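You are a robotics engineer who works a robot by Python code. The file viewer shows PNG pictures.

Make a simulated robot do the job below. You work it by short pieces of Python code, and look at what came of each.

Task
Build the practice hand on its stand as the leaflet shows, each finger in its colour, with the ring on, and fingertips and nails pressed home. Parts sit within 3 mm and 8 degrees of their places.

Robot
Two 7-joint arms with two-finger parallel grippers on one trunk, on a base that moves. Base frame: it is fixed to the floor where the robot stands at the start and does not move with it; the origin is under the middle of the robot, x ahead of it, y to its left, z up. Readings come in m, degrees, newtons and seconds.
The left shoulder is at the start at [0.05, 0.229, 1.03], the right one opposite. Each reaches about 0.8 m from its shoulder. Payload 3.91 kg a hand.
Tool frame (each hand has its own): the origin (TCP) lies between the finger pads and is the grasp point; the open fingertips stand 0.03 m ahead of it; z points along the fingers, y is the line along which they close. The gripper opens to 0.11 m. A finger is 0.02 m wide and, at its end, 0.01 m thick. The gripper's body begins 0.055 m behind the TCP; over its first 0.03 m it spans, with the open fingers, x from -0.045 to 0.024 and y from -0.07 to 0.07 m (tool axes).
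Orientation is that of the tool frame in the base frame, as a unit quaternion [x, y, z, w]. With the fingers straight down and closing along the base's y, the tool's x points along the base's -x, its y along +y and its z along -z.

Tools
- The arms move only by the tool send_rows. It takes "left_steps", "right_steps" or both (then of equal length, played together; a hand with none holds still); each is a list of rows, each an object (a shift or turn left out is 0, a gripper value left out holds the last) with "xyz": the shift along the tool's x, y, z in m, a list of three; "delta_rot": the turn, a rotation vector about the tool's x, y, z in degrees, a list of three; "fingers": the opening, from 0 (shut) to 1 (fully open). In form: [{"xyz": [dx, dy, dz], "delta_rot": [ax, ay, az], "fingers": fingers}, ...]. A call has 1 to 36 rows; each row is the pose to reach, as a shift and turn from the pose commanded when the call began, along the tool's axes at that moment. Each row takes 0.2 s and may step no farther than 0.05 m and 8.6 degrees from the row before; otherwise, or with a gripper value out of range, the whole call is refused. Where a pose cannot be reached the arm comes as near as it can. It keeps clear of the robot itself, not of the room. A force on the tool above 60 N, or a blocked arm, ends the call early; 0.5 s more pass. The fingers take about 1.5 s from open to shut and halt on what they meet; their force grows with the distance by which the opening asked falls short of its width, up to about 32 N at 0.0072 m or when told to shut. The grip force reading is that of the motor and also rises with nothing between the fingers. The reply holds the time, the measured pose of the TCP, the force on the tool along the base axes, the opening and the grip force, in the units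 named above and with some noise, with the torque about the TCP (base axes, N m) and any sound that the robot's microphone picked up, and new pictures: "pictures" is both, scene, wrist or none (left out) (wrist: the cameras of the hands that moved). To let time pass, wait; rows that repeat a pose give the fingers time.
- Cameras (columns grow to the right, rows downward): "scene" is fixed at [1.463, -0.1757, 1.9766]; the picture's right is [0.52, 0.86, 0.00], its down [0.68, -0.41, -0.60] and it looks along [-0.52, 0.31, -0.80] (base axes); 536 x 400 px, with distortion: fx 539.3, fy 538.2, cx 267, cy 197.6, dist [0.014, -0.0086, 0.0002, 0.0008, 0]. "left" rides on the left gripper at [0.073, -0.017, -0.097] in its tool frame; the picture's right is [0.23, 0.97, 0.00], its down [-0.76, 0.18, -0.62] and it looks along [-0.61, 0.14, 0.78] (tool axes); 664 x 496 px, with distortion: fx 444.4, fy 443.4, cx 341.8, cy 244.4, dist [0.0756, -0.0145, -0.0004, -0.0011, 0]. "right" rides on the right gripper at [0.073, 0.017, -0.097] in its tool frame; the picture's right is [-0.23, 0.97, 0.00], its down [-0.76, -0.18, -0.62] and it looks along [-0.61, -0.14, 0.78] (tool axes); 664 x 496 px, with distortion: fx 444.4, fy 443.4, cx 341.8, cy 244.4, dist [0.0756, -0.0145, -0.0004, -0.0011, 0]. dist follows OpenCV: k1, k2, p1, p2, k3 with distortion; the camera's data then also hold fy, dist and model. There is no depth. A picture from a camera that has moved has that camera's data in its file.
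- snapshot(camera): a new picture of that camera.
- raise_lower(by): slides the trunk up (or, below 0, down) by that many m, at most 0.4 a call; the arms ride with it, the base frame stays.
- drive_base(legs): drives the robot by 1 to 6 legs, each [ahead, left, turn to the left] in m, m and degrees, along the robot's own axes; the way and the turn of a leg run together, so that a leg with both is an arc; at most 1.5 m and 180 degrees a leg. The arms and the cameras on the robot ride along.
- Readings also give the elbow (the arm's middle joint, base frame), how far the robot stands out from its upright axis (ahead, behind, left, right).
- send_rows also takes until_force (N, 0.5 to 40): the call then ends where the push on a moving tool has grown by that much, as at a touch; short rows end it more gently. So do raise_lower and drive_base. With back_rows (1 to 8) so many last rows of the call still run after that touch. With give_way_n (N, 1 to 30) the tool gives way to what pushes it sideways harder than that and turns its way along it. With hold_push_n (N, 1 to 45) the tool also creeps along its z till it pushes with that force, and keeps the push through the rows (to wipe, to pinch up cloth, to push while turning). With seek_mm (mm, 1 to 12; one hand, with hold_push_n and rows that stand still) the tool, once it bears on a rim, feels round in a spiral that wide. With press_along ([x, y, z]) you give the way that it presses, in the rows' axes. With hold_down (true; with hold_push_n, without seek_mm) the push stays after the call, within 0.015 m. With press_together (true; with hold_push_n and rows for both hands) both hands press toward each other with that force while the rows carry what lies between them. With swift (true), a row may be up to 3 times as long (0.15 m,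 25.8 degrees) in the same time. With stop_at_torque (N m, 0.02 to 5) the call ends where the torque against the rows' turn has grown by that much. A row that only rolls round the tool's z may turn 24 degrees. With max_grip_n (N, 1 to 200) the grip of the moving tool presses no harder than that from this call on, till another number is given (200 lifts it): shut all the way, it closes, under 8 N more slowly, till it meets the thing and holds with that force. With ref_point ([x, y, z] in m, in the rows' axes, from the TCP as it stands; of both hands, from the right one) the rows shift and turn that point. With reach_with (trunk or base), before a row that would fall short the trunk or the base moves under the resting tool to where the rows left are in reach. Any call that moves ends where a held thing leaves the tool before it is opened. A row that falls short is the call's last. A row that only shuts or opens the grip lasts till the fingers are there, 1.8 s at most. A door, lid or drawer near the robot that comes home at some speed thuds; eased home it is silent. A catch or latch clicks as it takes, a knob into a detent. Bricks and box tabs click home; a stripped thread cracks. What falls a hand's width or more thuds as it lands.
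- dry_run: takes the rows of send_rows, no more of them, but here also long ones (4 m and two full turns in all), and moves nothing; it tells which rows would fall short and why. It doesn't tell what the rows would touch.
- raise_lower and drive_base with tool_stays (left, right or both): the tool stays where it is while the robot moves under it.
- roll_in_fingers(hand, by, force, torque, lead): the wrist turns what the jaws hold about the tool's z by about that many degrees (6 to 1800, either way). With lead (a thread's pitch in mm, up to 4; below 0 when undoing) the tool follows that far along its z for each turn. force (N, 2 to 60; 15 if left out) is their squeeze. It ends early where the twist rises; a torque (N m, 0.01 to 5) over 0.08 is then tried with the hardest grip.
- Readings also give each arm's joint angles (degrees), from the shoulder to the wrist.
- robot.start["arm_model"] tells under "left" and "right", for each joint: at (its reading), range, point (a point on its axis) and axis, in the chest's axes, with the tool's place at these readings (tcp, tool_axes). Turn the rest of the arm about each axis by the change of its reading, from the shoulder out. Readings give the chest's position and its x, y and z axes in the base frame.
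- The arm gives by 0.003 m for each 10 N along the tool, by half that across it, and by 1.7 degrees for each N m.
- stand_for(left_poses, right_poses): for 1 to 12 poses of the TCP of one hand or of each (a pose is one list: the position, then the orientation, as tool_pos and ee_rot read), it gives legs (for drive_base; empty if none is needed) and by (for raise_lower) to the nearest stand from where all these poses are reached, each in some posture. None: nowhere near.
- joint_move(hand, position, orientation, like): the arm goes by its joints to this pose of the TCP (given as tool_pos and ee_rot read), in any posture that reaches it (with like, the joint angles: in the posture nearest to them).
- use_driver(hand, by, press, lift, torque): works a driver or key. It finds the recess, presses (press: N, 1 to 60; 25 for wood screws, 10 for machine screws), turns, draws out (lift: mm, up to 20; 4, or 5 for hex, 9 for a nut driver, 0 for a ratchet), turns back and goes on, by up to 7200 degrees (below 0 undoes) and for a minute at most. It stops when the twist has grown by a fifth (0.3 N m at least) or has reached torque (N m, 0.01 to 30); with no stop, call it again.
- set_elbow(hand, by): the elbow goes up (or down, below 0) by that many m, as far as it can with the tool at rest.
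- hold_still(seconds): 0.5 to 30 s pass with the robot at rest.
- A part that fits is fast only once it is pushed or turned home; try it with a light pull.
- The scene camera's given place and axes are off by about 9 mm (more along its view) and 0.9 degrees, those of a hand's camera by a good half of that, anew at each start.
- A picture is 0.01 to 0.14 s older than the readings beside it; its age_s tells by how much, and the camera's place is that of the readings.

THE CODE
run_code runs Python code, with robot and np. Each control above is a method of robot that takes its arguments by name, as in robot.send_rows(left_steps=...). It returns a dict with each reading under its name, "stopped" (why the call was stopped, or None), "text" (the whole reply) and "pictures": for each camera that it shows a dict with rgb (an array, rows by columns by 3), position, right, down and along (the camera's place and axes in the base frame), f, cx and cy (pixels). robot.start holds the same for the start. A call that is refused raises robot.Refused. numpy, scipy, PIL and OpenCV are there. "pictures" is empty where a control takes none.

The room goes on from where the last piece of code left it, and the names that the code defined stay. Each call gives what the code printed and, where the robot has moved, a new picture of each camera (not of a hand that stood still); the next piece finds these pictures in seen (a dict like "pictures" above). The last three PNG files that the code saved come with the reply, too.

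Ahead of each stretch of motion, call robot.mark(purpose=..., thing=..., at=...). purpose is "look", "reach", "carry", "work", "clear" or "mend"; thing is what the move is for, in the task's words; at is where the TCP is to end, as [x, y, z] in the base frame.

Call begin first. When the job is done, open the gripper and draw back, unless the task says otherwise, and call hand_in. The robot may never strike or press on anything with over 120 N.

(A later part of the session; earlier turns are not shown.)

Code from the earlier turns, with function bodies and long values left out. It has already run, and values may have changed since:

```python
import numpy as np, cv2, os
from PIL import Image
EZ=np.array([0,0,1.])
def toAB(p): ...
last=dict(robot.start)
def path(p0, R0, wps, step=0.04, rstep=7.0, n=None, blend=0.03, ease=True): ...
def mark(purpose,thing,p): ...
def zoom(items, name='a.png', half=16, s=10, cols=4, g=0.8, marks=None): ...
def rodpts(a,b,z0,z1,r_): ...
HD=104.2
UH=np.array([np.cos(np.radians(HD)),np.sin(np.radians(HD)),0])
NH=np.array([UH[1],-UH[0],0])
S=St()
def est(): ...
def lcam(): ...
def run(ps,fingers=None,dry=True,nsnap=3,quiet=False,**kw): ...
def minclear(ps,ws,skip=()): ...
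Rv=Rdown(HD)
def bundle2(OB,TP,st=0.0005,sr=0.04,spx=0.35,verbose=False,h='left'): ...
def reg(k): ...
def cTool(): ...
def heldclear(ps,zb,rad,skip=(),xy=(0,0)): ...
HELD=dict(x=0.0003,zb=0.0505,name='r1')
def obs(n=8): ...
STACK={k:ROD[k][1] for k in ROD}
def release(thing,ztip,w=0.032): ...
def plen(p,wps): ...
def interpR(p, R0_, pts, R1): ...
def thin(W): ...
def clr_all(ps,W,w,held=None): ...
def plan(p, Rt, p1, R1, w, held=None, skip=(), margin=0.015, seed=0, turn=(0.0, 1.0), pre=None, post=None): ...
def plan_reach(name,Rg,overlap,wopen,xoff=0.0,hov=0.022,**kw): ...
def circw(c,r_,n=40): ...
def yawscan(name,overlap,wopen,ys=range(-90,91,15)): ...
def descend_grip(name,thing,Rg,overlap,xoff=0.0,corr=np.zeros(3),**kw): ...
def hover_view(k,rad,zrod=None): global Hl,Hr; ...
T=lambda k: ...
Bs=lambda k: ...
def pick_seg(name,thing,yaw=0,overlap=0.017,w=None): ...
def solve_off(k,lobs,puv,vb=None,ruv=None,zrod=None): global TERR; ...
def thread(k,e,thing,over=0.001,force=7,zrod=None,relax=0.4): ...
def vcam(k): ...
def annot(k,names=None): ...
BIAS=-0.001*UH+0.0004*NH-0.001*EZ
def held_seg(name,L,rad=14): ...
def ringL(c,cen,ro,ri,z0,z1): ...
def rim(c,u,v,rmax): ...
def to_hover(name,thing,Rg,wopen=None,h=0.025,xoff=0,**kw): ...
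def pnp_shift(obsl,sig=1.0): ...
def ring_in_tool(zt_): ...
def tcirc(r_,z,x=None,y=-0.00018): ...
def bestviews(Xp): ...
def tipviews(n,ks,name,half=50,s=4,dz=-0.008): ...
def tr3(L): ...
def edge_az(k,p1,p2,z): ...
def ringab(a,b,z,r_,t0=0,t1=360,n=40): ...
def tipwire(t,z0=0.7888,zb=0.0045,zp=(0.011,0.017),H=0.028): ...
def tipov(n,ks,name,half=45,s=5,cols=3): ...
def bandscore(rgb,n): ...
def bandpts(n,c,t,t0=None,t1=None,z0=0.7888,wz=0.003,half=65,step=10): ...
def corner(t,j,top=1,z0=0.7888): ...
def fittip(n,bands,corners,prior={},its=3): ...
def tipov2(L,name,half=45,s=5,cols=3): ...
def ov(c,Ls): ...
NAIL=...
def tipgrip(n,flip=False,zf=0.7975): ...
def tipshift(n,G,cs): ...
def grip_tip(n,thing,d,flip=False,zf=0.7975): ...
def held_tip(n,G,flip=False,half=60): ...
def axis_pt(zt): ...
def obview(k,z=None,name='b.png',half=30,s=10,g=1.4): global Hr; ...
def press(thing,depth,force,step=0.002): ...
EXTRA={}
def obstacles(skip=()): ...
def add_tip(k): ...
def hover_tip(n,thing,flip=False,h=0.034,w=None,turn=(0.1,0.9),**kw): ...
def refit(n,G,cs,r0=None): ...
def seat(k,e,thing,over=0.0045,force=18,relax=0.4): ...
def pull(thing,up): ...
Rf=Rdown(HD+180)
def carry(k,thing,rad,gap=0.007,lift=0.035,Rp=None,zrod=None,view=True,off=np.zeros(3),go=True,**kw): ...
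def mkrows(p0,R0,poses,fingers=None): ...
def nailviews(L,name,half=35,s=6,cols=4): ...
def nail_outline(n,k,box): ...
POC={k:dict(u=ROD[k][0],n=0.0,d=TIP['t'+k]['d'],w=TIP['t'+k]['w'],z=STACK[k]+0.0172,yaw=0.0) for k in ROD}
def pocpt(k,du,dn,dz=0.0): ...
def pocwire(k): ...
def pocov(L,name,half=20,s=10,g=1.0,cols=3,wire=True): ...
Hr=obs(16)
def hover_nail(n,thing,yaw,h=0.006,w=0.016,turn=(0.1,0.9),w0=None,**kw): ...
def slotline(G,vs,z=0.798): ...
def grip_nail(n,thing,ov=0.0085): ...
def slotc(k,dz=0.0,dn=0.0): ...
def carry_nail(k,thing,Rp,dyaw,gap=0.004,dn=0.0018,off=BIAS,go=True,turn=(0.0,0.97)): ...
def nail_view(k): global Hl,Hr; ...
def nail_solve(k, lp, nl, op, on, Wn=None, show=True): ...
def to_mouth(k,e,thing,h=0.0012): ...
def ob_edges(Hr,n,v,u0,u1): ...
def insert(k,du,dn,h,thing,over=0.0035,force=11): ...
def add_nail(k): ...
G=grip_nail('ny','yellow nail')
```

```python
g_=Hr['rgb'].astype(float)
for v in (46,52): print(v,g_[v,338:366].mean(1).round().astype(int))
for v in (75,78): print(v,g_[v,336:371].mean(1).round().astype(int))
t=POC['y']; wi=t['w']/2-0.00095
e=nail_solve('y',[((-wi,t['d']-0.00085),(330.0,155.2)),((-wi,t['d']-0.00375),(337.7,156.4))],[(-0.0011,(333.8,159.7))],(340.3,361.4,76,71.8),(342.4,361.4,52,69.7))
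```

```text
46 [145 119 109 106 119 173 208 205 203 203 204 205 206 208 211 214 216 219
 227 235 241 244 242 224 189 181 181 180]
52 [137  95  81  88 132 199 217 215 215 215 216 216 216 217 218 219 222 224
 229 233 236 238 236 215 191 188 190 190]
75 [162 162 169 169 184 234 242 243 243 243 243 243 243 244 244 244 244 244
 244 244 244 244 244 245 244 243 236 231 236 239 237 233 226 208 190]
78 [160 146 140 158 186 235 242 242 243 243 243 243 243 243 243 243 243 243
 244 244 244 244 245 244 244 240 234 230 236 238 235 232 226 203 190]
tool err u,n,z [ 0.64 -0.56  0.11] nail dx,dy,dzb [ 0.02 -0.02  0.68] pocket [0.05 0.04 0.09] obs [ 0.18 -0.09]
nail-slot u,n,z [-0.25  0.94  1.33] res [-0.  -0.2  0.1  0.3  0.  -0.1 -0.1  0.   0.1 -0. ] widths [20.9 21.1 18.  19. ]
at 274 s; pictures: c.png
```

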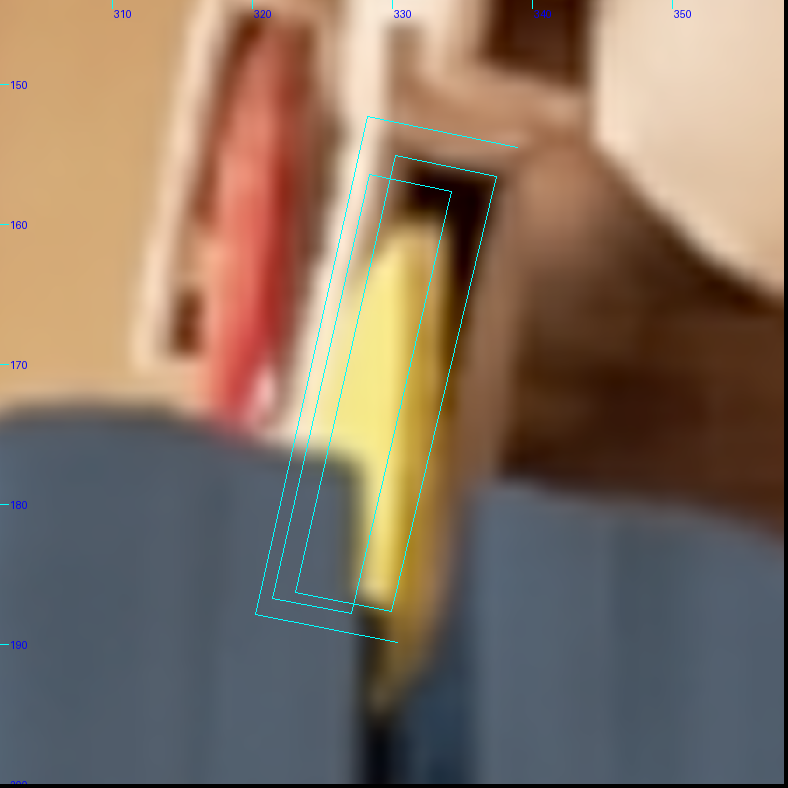

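```python
def insert(k,du,dn,h,thing,over=0.0038,force=11):
    p,Rt=est(); d=du*UH+dn*NH; tot=h+0.0052+over
    ps=[(p+d-h*0.15*EZ,Rt),(p+d-h*0.5*EZ,Rt)]; ps+=path(*ps[-1],[(p+d-tot*EZ,Rt)],step=0.0018,ease=False,blend=0)
    mark('work',thing,p+d-(h+0.0052)*EZ); r=run(ps,until_force=force); print('dropped %.1f; floor at %.1f mm'%((p[2]-S.p[2])*1000,(h+0.0052)*1000))
    obview(k,STACK[k]+0.022,half=28,s=14,g=1.8); G=lcam(); zoom([(G,330,168,[])],half=28,s=14,g=0.8); return r
r=insert('y',0.00022,-0.001,e[2],'yellow nail')
```

```text
t 275.8  | tcp [0.9018 0.1637 1.0514] cam- [0.7 0.3 3.3] rd- [-1.2 -0.5  3.6] dR [ 0.11  0.51 -0.05] F [-1.  -1.2  5.1] w 0.0008 g 32.1
   j [-50, 129, 37, 61, 120, -85, -38] el [ 1.077 -0.082  1.261] chz 1.1416 {'heard': 'snap'}
dropped 10.3; floor at 6.5 mm
at 276 s; pictures: scene, left, b.png, a.png
```

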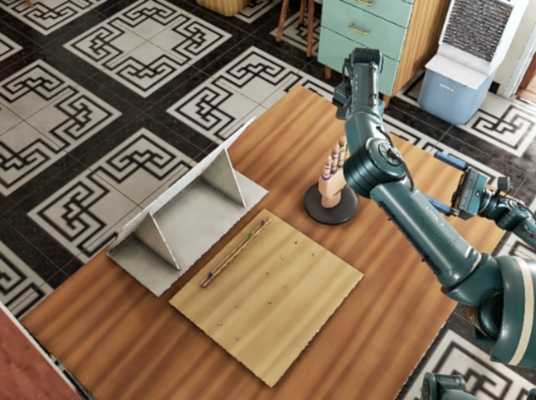

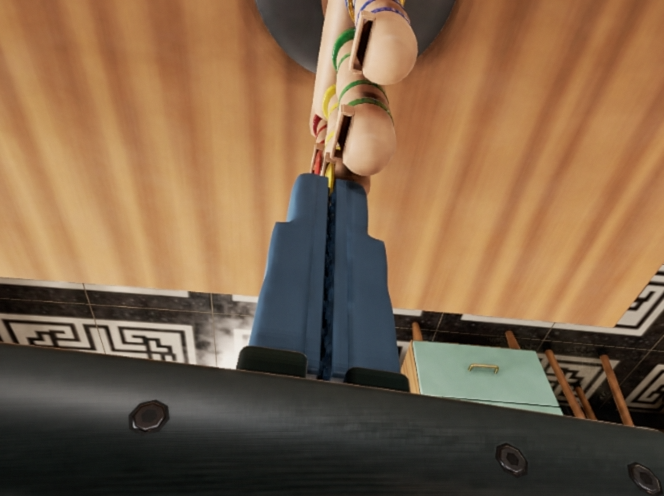

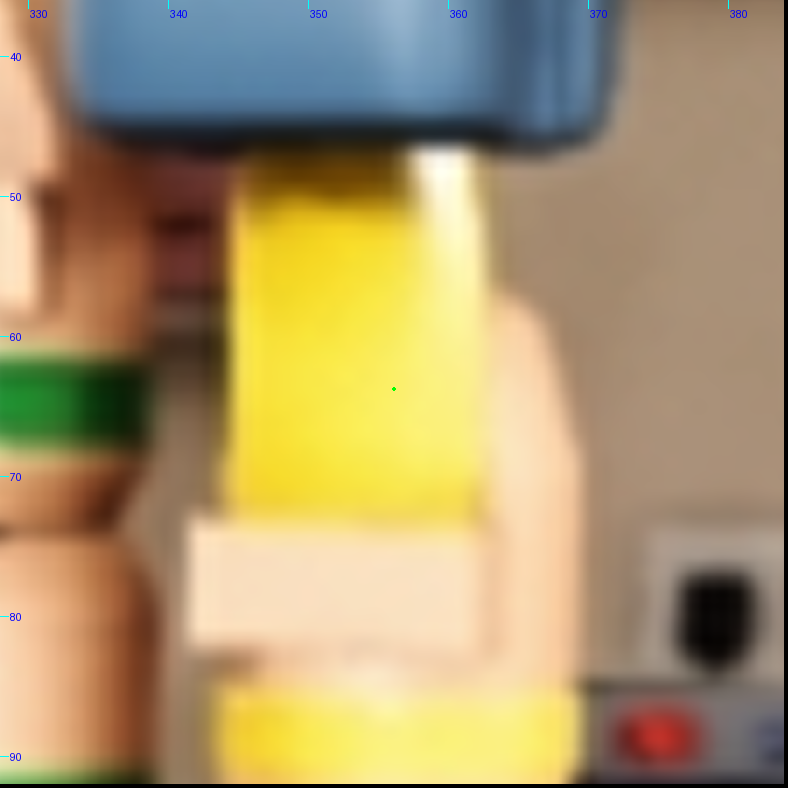

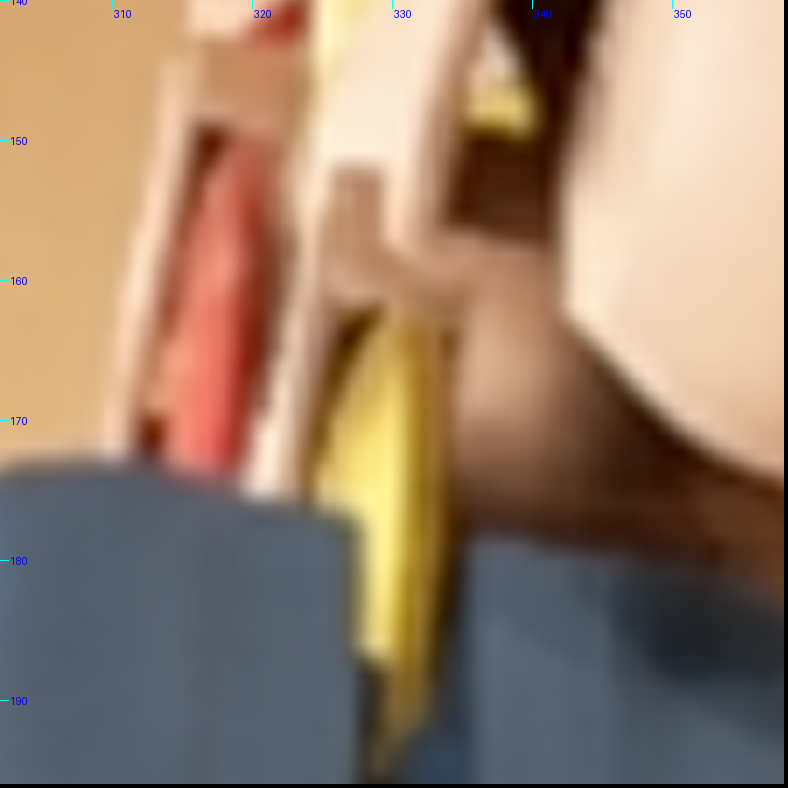

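```python
r=pull('yellow nail',0.0055); obview('y',STACK['y']+0.022,name='c.png',half=28,s=14,g=1.8)
assert r['left_contact_force'][2]<-1.9
add_nail('y'); r=release('yellow nail',POC['y']['z']+0.026+0.010,w=0.016)
NAIL['ng']=[0.8012,-0.1029-0.0008,0.8193]
G=hover_nail('ng','green nail',109.5,w=None)
print(slotline(G,[80,90,100,110,120,130,210,215,220]).round(4))
obview('y',STACK['y']+0.022,name='b.png',half=32,s=12,g=1.8)
```

```text
t 276.6  | tcp [0.9018 0.1637 1.0569] cam- [-0.1 -1.3 -1.5] rd- [-1.5 -0.5 -1.5] dR [-0.06  0.29 -0.02] F [-2.  -2.  -3.3] w 0.0008 g 32.1
t 278.1  | tcp [0.9018 0.1637 1.0758] cam- [ 0.6  1.3 -0.3] rd- [-0.9 -0.8 -0.6] dR [ 0.32  0.09 -0.09] F [0.4 0.5 0.3] w 0.0158 g 0.0
plan length 0.391 (straight 0.348) violation 0.0 mm, ends 13 29
13 [14. 24. 26. 30. 37. 41. 36. 33. 30. 29. 26. 13.  9.]
t 281.1  | tcp [ 0.8012 -0.1037  0.8553] cam- [-0.5  1.8  0.5] rd- [-0.2  1.1  0.2] dR [-0.04  0.11 -0.26] F [ 0.9 -0.2  0. ] w 0.0158 g 0.0
   j [-60, 105, 17, 50, 127, -64, -69] el [ 1.062 -0.187  1.165] chz 1.1414 {}
[[-0.1348  0.8009  2.45  ]
 [-0.1315  0.8009  2.55  ]
 [-0.1281  0.8009  2.5   ]
 [-0.1246  0.8009  2.65  ]
 [-0.121   0.8008  2.6   ]
 [-0.1173  0.8008  2.65  ]
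 [-0.0828  0.8008  2.55  ]
 [-0.0803  0.8006  2.6   ]
 [-0.0778  0.8006  2.55  ]]
at 281 s; pictures: scene, left, c.png, a.png, b.png
```

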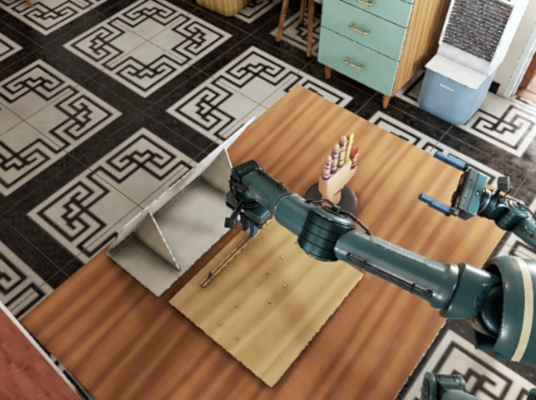

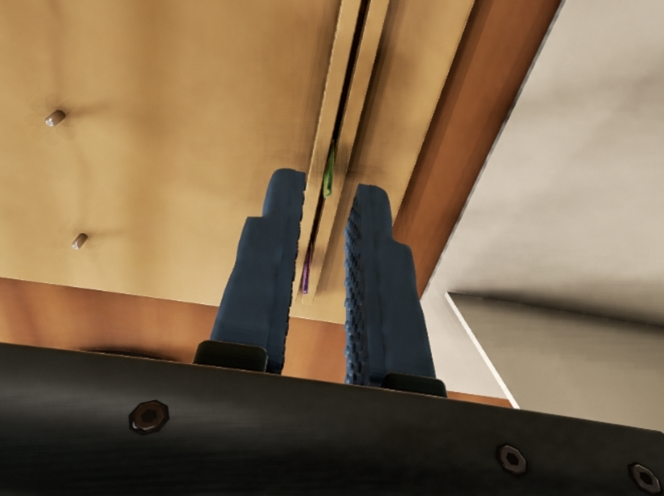

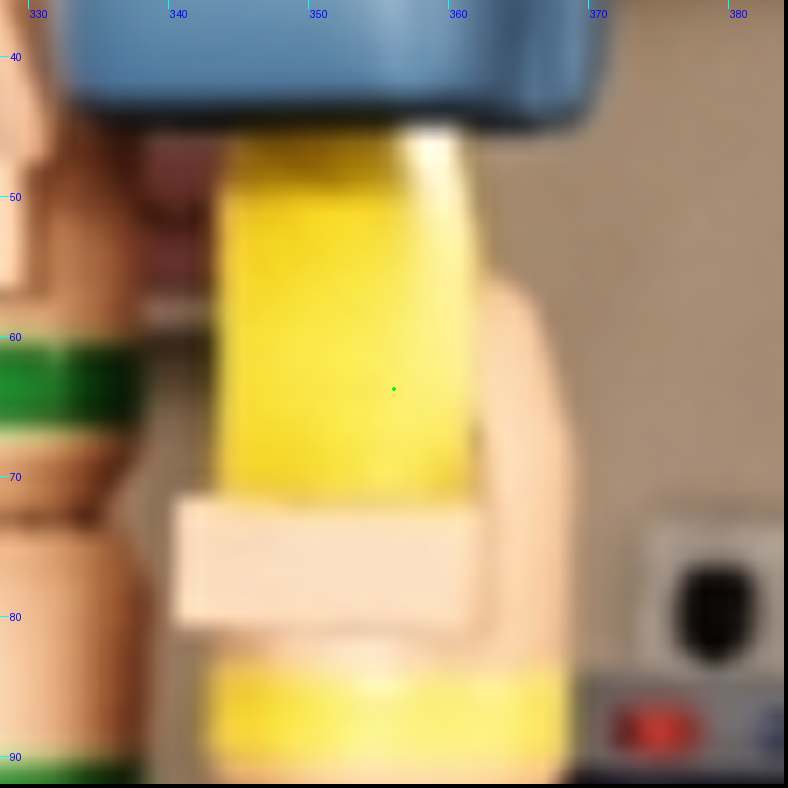

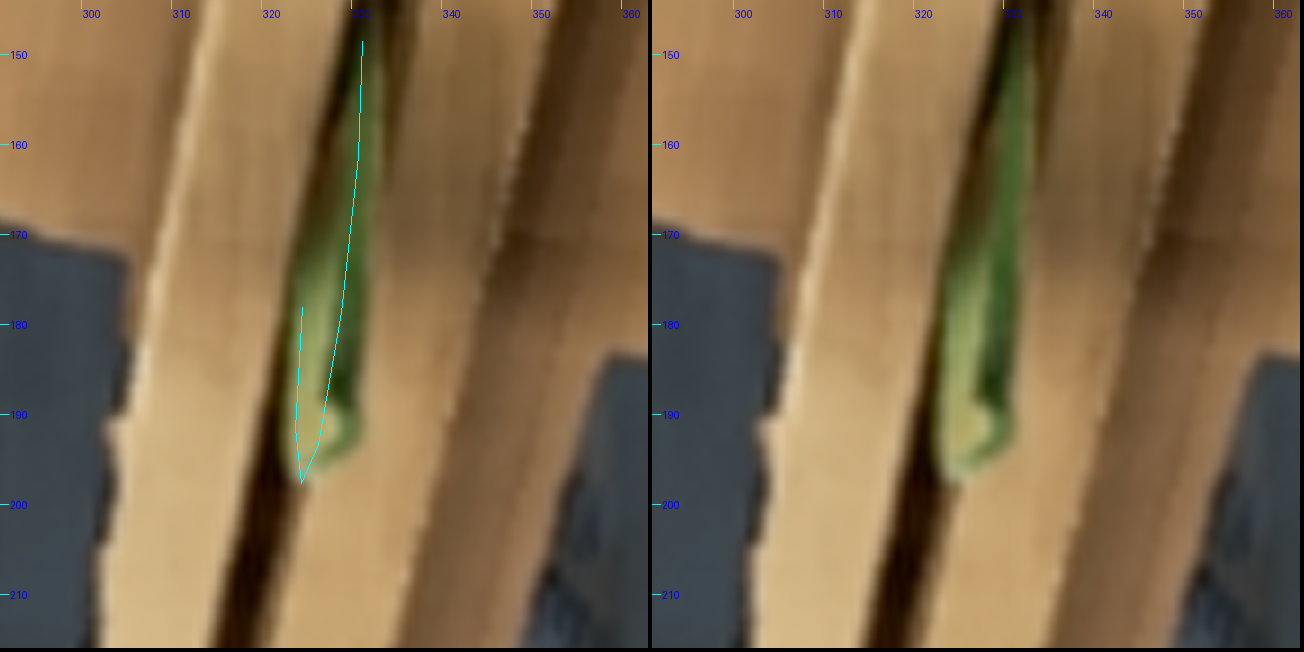

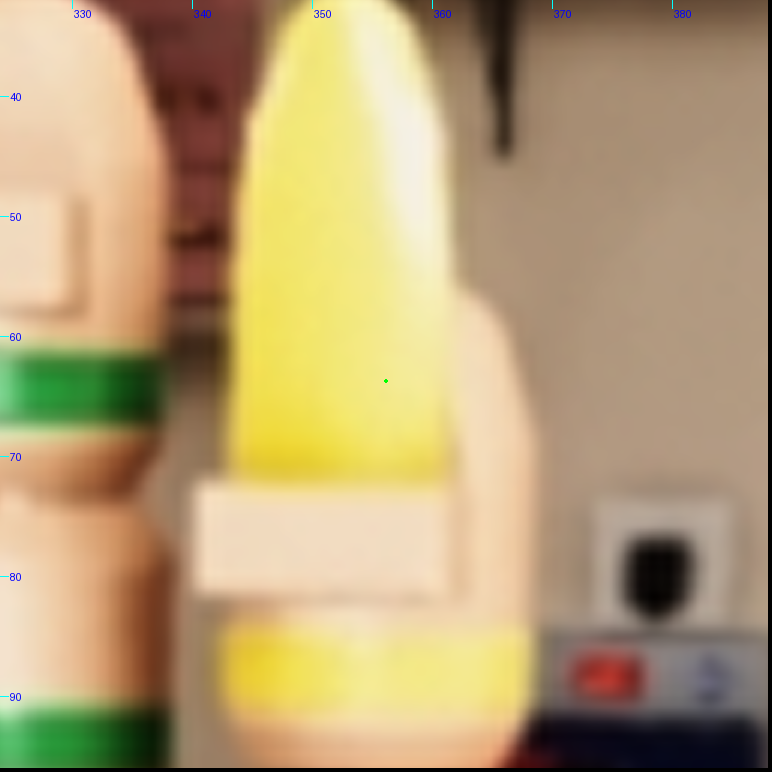

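```python
NAIL['ng']=[0.8007,-0.1047,0.8193]
G=grip_nail('ng','green nail')
assert 0.0003<last['left_gripper_width']<0.002
HELD.clear(); HELD.update(name='ng',x=0.0,y=0.0,zb=float(S.p[2]-0.7906))
ps=carry_nail('g','green nail',Rf,HD+180-109.5,gap=0.003,dn=0.0013,go=False)
```

```text
t 282.5  | tcp [ 0.8007 -0.1047  0.8408] cam- [1.1 1.  0.1] rd- [-0.5  0.6 -0.2] dR [ 0.07  0.09 -0.23] F [ 0.   0.3 -0.2] w 0.0007 g 31.9
   j [-66, 106, 19, 48, 130, -62, -71] el [ 1.063 -0.182  1.16 ] chz 1.1414 {}
plan length 0.365 (straight 0.351) violation 0.0 mm, ends 23 14
rows 28 clear [-2. 17. 33. 30. 28. 32. 37. 44. 52. 61. 64. 64. 66. 65. 64. 53. 43. 36.
 27. 22. 25. 19. 20. 18. 12. -1. -7. -7.]
body clear at seat [13.6]
every row is in reach [[0.801, -0.105, 0.846], [0.801, -0.104, 0.865], [0.805, -0.098, 0.881], [0.81, -0.089, 0.893], [0.815, -0.081, 0.905], [0.82, -0.073, 0.918], [0.825, -0.065, 0.93], [0.83, -0.057, 0.942], [0.835, -0.048, 0.954], [0.84, -0.04, 0.966], [0.845, -0.032, 0.978], [0.85, -0.024, 0.991], [0.855, -0.016, 1.003], [0.86, -0.006, 1.014], [0.864, 0.005, 1.024], [0.868, 0.017, 1.033], [0.872, 0.028, 1.042], [0.876, 0.04, 1.051], [0.88, 0.052, 1.061], [0.884, 0.064, 1.07], [0.888, 0.076, 1.079], [0.892, 0.087, 1.088], [0.896, 0.099, 1.097], [0.9, 0.118, 1.101], [0.903, 0.138, 1.099], [0.902, 0.14, 1.086], [0.901, 0.14, 1.08], [0.901, 0.14, 1.077]]
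at 283 s; pictures: scene, left, a.png
```

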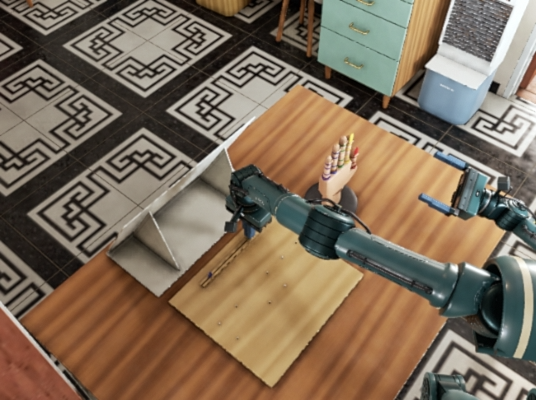

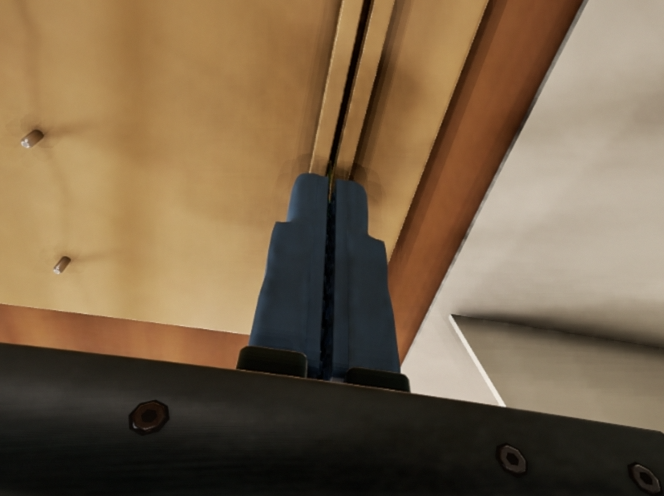

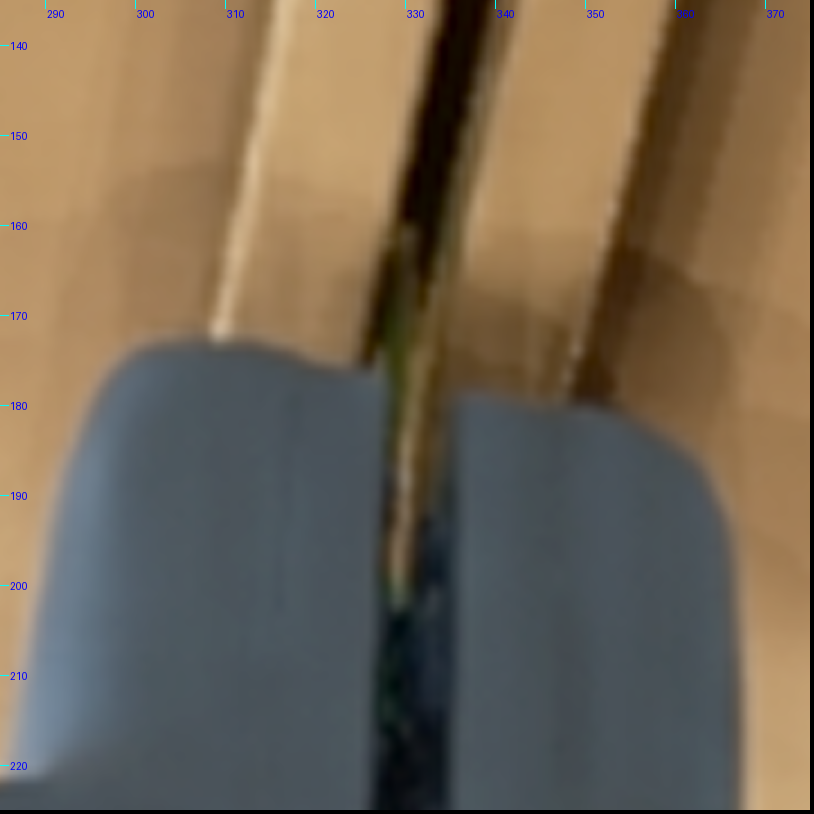

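```python
r=carry_nail('g','green nail',Rf,HD+180-109.5,gap=0.003,dn=0.0013)
```

```text
plan length 0.365 (straight 0.351) violation 0.0 mm, ends 23 14
rows 28 clear [-2. 17. 33. 30. 28. 32. 37. 44. 52. 61. 64. 64. 66. 65. 64. 53. 43. 36.
 27. 22. 25. 19. 20. 18. 12. -1. -7. -7.]
body clear at seat [13.6]
t 288.5  | tcp [0.9007 0.1396 1.0768] cam- [-1.4 -1.1 -0.7] rd- [-1.1  0.2  0.3] dR [ 0.13 -0.26 -0.28] F [ 0.4 -0.1 -0.4] w 0.0006 g 32.0
   j [-40, 134, 17, 62, 134, -82, 136] el [ 1.098 -0.086  1.3  ] chz 1.1414 {}
left: slot centre [323.3 167.3] nail bottom [327.  173.1] | observer: slot [320.3  48. ] nail bottom [317.8  44.7]
at 288 s; pictures: scene, left, a.png, b.png
```

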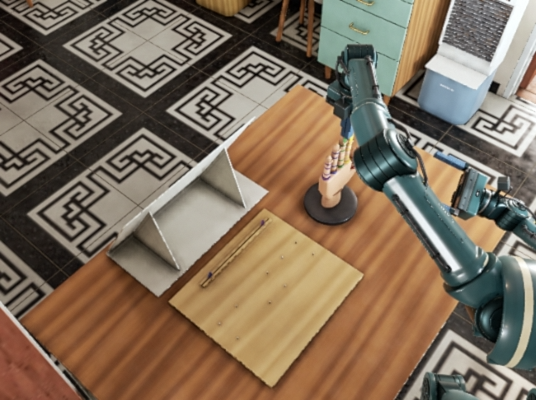

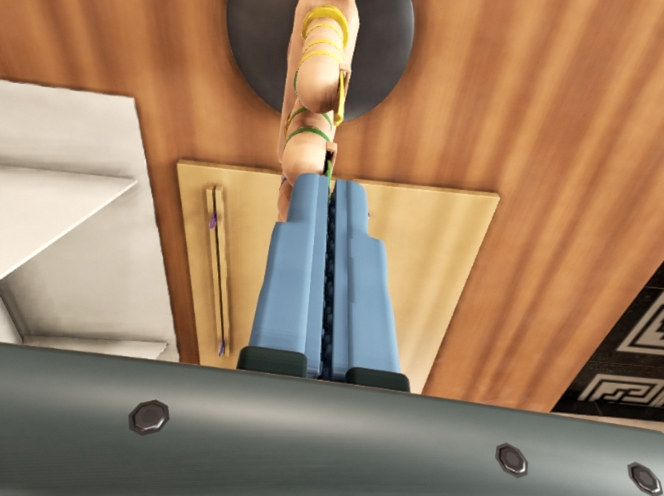

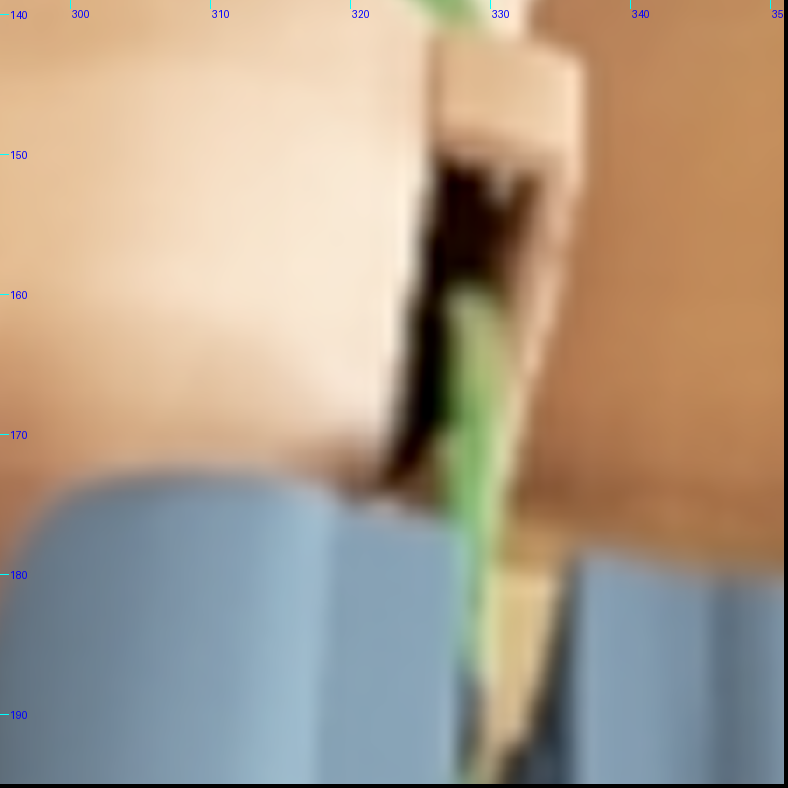

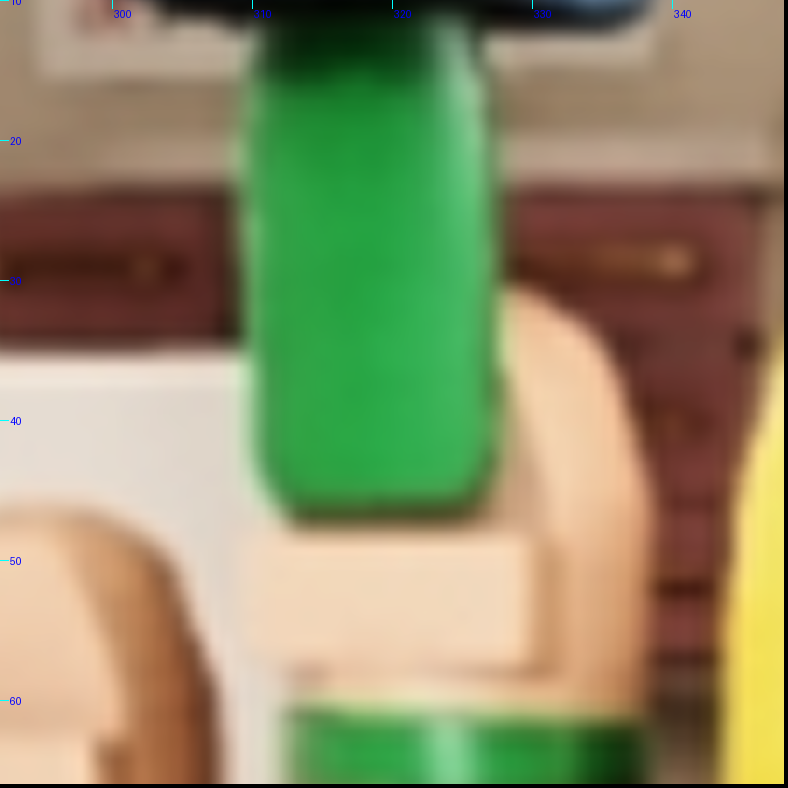

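```python
g_=Hr['rgb'].astype(float)
for v in (28,38): print(v,g_[v,305:333].mean(1).round().astype(int))
for v in (52,55): print(v,g_[v,305:335].mean(1).round().astype(int),'\n',(g_[v,305:315,0]-g_[v,305:315,2]).astype(int))
t=POC['g']; wi=t['w']/2-0.00095
e=nail_solve('g',[((wi,t['d']-0.00085),(333.7,151)),((wi,t['d']-0.00375),(326,149.7))],[(-0.0011,(326.9,159.5))],(309.2,330,53,47.7),(309.6,327.6,33,46))
```

```text
28 [ 92  96  93  96 128 158 144 134 131 130 129 127 126 126 127 130 134 138
 143 150 157 160 152 119 102 104 106 106]
38 [229 228 228 227 222 193 149 135 134 133 132 131 129 130 132 135 137 141
 145 149 150 147 140 168 208 223 225 223]
52 [191 224 228 227 229 229 229 229 229 228 229 229 229 229 229 229 229 229
 229 229 229 229 229 229 225 206 189 193 204 201] 
 [46 27 19 19 25 30 35 37 37 38]
55 [144 190 226 229 229 230 229 229 229 228 228 228 227 226 227 227 228 227
 227 229 229 229 230 229 223 202 187 191 201 198] 
 [65 44 27 21 24 31 35 37 37 38]
tool err u,n,z [-0.14 -0.98  0.07] nail dx,dy,dzb [-0.34 -0.27  0.87] pocket [0.33 0.06 0.05] obs [ 0.3  -0.06]
nail-slot u,n,z [-1.76  0.62  1.13] res [ 0.2  0.4 -0.2  0.1  0.5 -0.6  0.1 -0.2  0.2 -0.2] widths [20.  20.8 17.  18. ]
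at 288 s; pictures: c.png
```

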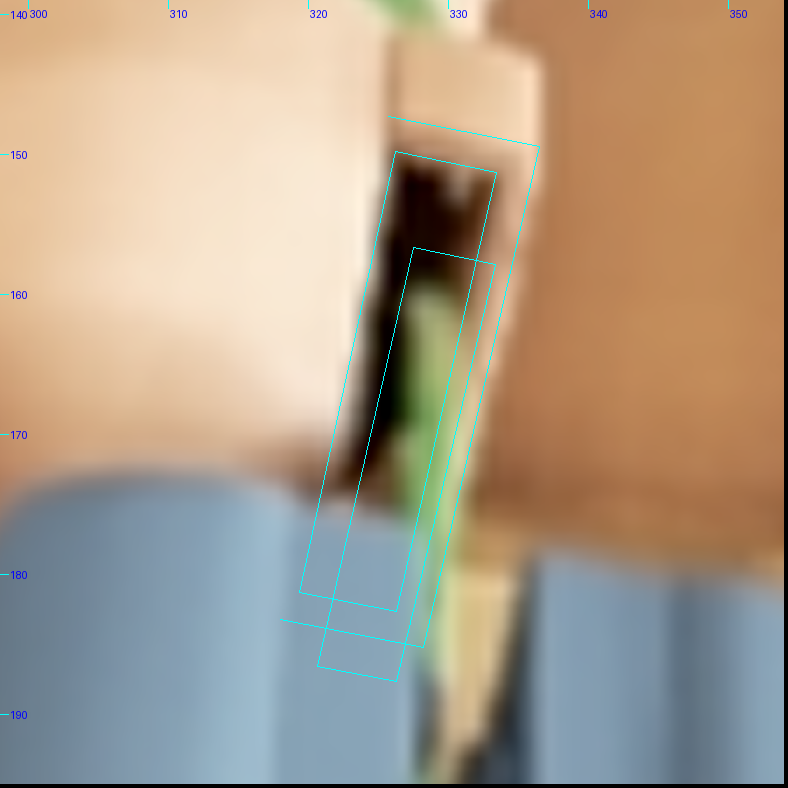

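```python
r=insert('g',0.00172,-0.00066,e[2],'green nail')
```

```text
t 290.3  | tcp [0.9002 0.1414 1.0667] cam- [0.1 1.1 3.1] rd- [-1.  -1.3  2.8] dR [ 0.06 -0.01 -0.27] F [-0.4 -1.9  5.4] w 0.0006 g 31.8
   j [-41, 134, 18, 63, 133, -80, 136] el [ 1.094 -0.086  1.293] chz 1.1413 {'heard': 'snap'}
dropped 10.1; floor at 6.3 mm
at 290 s; pictures: scene, left, b.png, a.png
```

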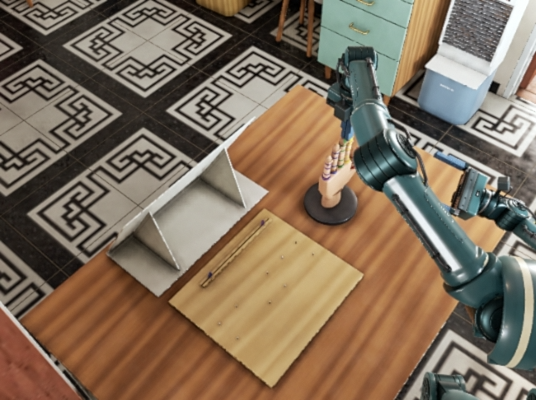

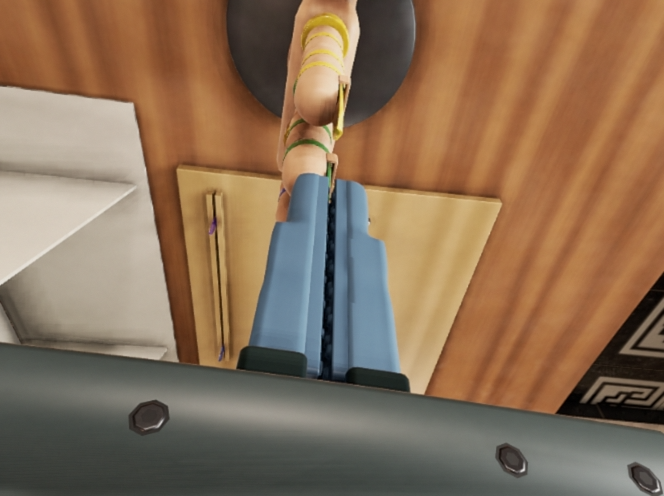

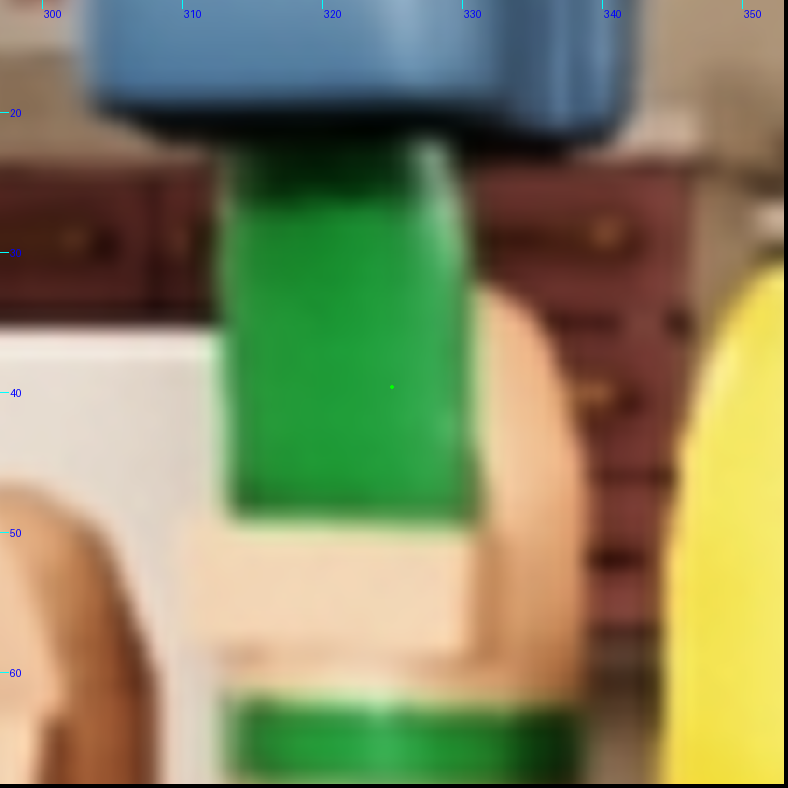

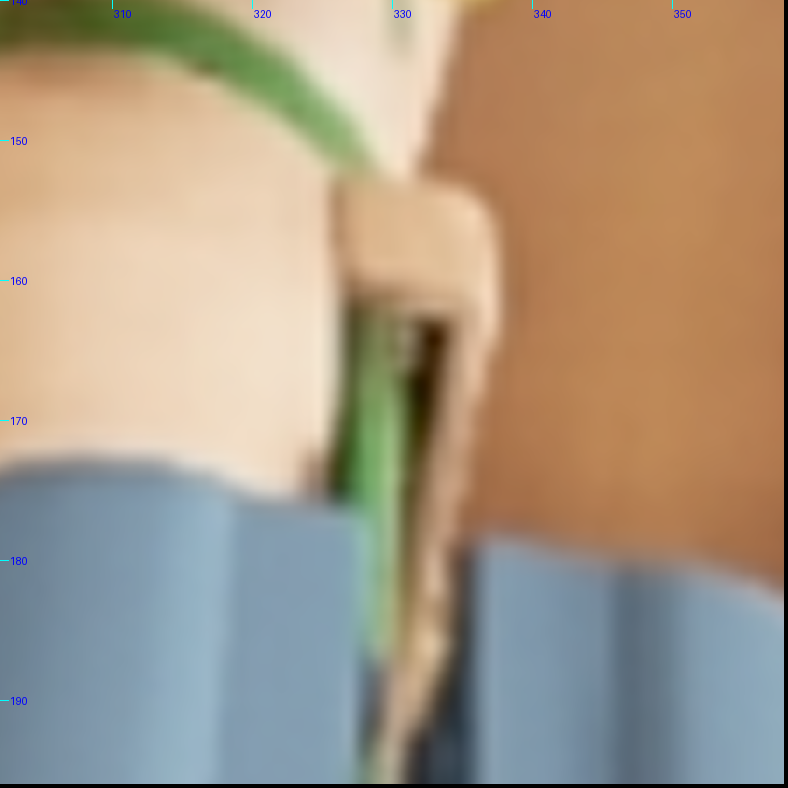

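```python
r=pull('green nail',0.0056); obview('g',STACK['g']+0.022,name='c.png',half=28,s=14,g=1.8)
assert r['left_contact_force'][2]<-1.9
add_nail('g'); r=release('green nail',POC['g']['z']+0.026+0.010,w=0.016)
NAIL['nb']=[0.8013,-0.2524,0.8193]
G=hover_nail('nb','blue nail',289.5,w=None)
print(slotline(G,[80,90,100,110,120,130,210,215,220]).round(4))
obview('g',STACK['g']+0.022,name='b.png',half=38,s=10,g=1.8)
```

```text
t 291.0  | tcp [0.9002 0.1414 1.0723] cam- [-0.7 -0.7 -2.5] rd- [-1.6 -0.6 -1.5] dR [ 0.11 -0.26 -0.26] F [-1.5  0.2 -3.9] w 0.0006 g 31.9
t 292.5  | tcp [0.9002 0.1414 1.0906] cam- [1.3 0.7 1.5] rd- [ 0.6 -1.4  0.8] dR [ 0.24 -0.07 -0.34] F [-0.1 -0.6  0. ] w 0.0156 g 0.0
plan length 0.461 (straight 0.459) violation 0.0 mm, ends 14 29
15 [15. 20. 28. 48. 72. 77. 75. 68. 59. 51. 42. 37. 26. 13.  9.]
t 295.9  | tcp [ 0.8013 -0.2524  0.8553] cam- [1.2 1.1 0.2] rd- [ 0.9 -0.3 -0.1] dR [ 0.09 -0.01 -0.27] F [0.  0.  0.2] w 0.0156 g 0.1
   j [12, 92, -47, 40, 120, -70, 93] el [ 1.087 -0.253  1.141] chz 1.14 {}
[[-0.2212  0.7998  2.75  ]
 [-0.2245  0.7997  2.9   ]
 [-0.2279  0.7997  2.8   ]
 [-0.2314  0.7998  2.85  ]
 [-0.2349  0.7998  2.9   ]
 [-0.2387  0.7998  2.8   ]
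 [-0.2731  0.8     2.85  ]
 [-0.2756  0.7999  2.65  ]
 [-0.2782  0.8     2.65  ]]
at 296 s; pictures: scene, left, c.png, a.png, b.png
```

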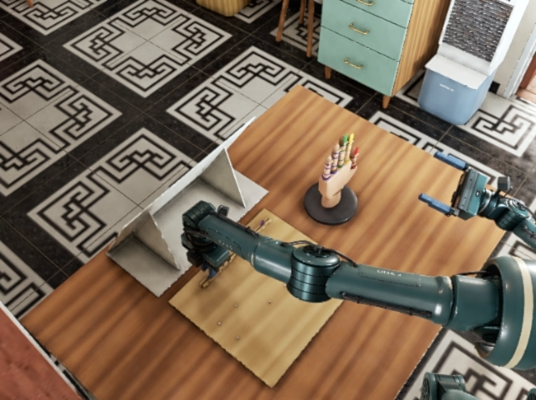

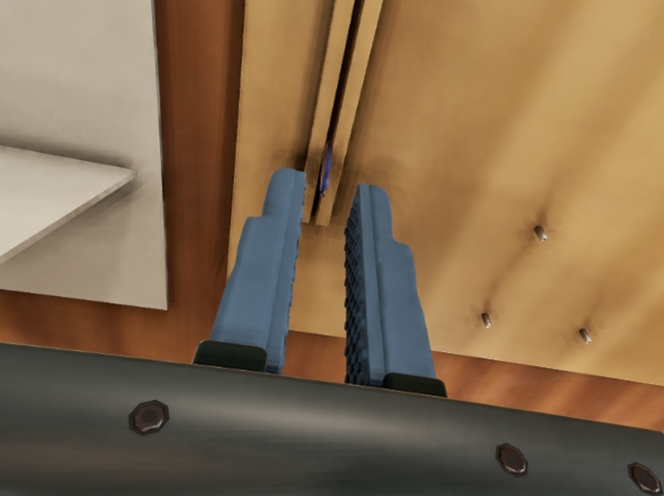

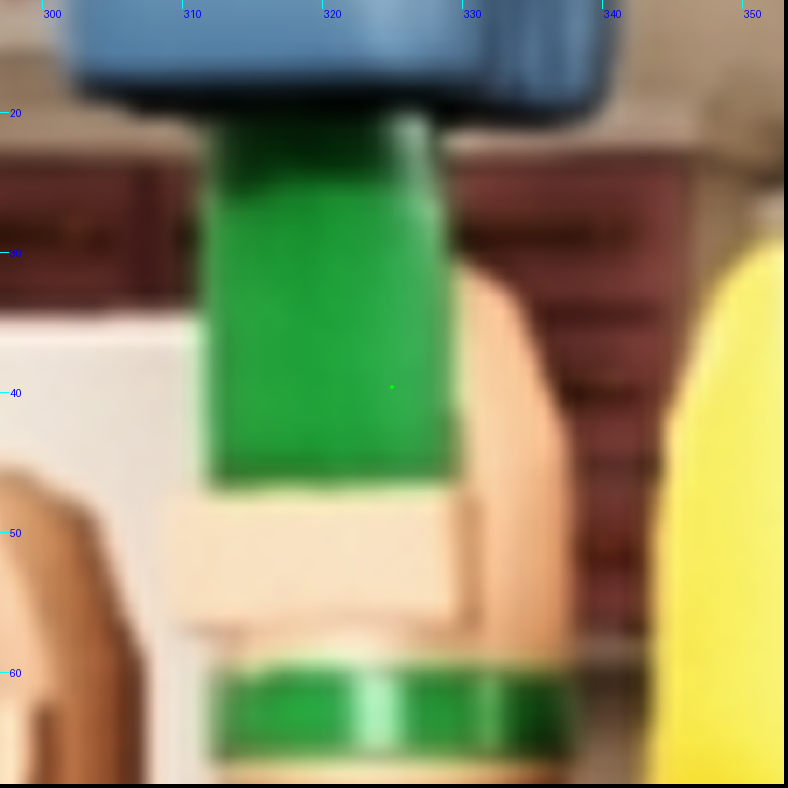

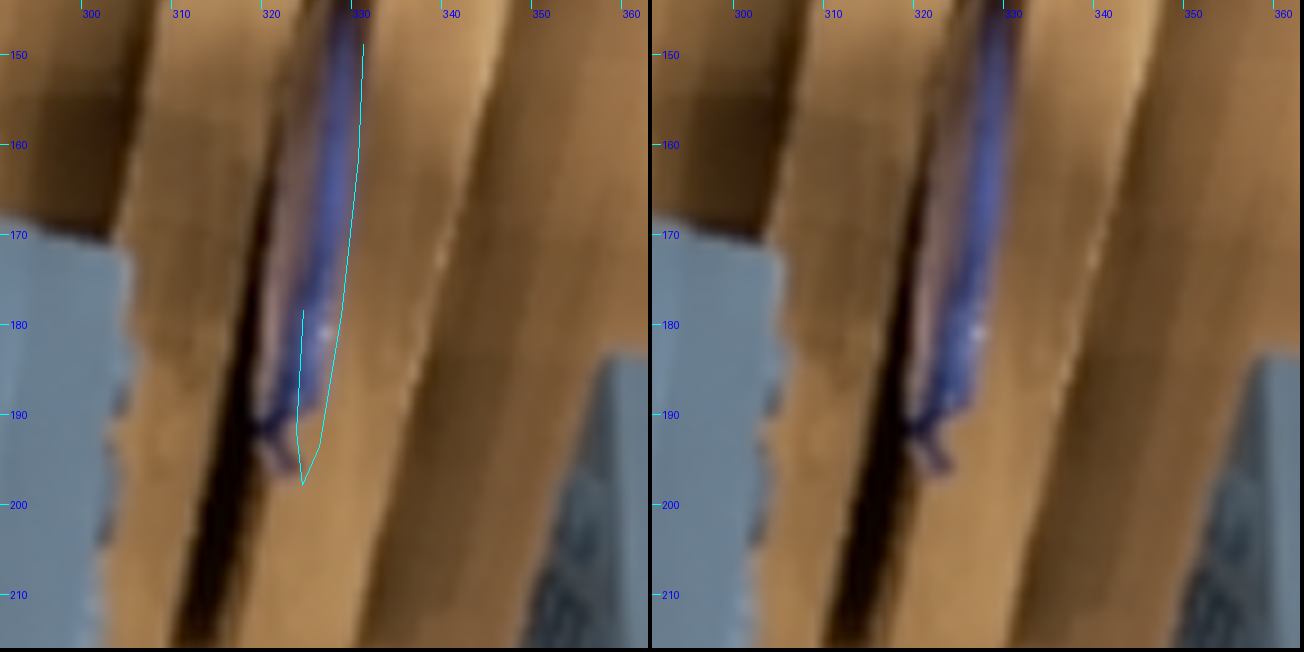

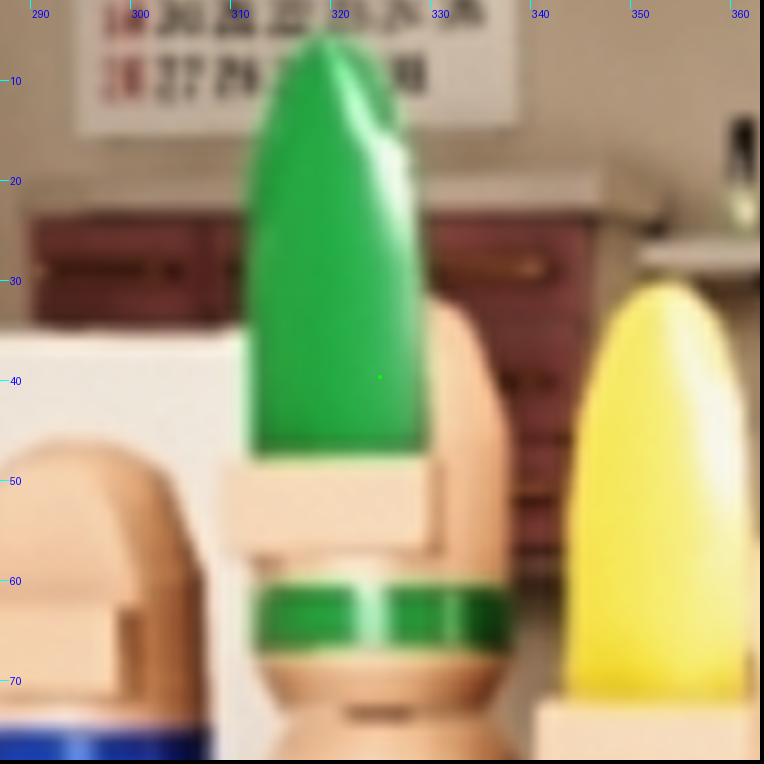

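```python
NAIL['nb']=[0.7999,-0.2514,0.8193]
G=grip_nail('nb','blue nail')
assert 0.0003<last['left_gripper_width']<0.002
HELD.clear(); HELD.update(name='nb',x=0.0,y=0.0,zb=float(S.p[2]-0.7903))
ps=carry_nail('b','blue nail',Rv,HD-289.5,gap=0.0035,dn=0.0013,off=BIAS*[0.5,0.5,1],go=False)
```

```text
t 297.3  | tcp [ 0.7999 -0.2514  0.8408] cam- [ 1.9  2.1 -1.2] rd- [ 0.2 -0.5  0.8] dR [ 0.01 -0.14 -0.3 ] F [ 0.3  0.5 -1.5] w 0.001 g 32.2
   j [13, 89, -46, 37, 117, -70, 93] el [ 1.085 -0.251  1.126] chz 1.14 {}
plan length 0.444 (straight 0.441) violation 0.0 mm, ends 22 11
rows 29 clear [-3. 17. 31. 29. 25. 27. 31. 37. 44. 53. 63. 74. 87. 95. 91. 89. 90. 83.
 79. 66. 57. 41. 29. 25. 13. 12. -1. -7. -7.]
body clear at seat [5.2]
every row is in reach [[0.8, -0.251, 0.846], [0.8, -0.251, 0.865], [0.803, -0.239, 0.88], [0.807, -0.225, 0.89], [0.811, -0.211, 0.9], [0.815, -0.196, 0.911], [0.819, -0.182, 0.921], [0.823, -0.168, 0.931], [0.827, -0.154, 0.942], [0.831, -0.139, 0.952], [0.835, -0.125, 0.962], [0.839, -0.11, 0.972], [0.844, -0.096, 0.982], [0.848, -0.081, 0.991], [0.852, -0.067, 1.001], [0.856, -0.052, 1.011], [0.861, -0.038, 1.021], [0.865, -0.023, 1.031], [0.869, -0.009, 1.041], [0.873, 0.006, 1.05], [0.878, 0.02, 1.06], [0.882, 0.039, 1.067], [0.887, 0.058, 1.073], [0.892, 0.077, 1.079], [0.896, 0.097, 1.086], [0.9, 0.114, 1.09], [0.899, 0.116, 1.077], [0.898, 0.116, 1.071], [0.898, 0.116, 1.068]]
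at 297 s; pictures: scene, left, a.png
```

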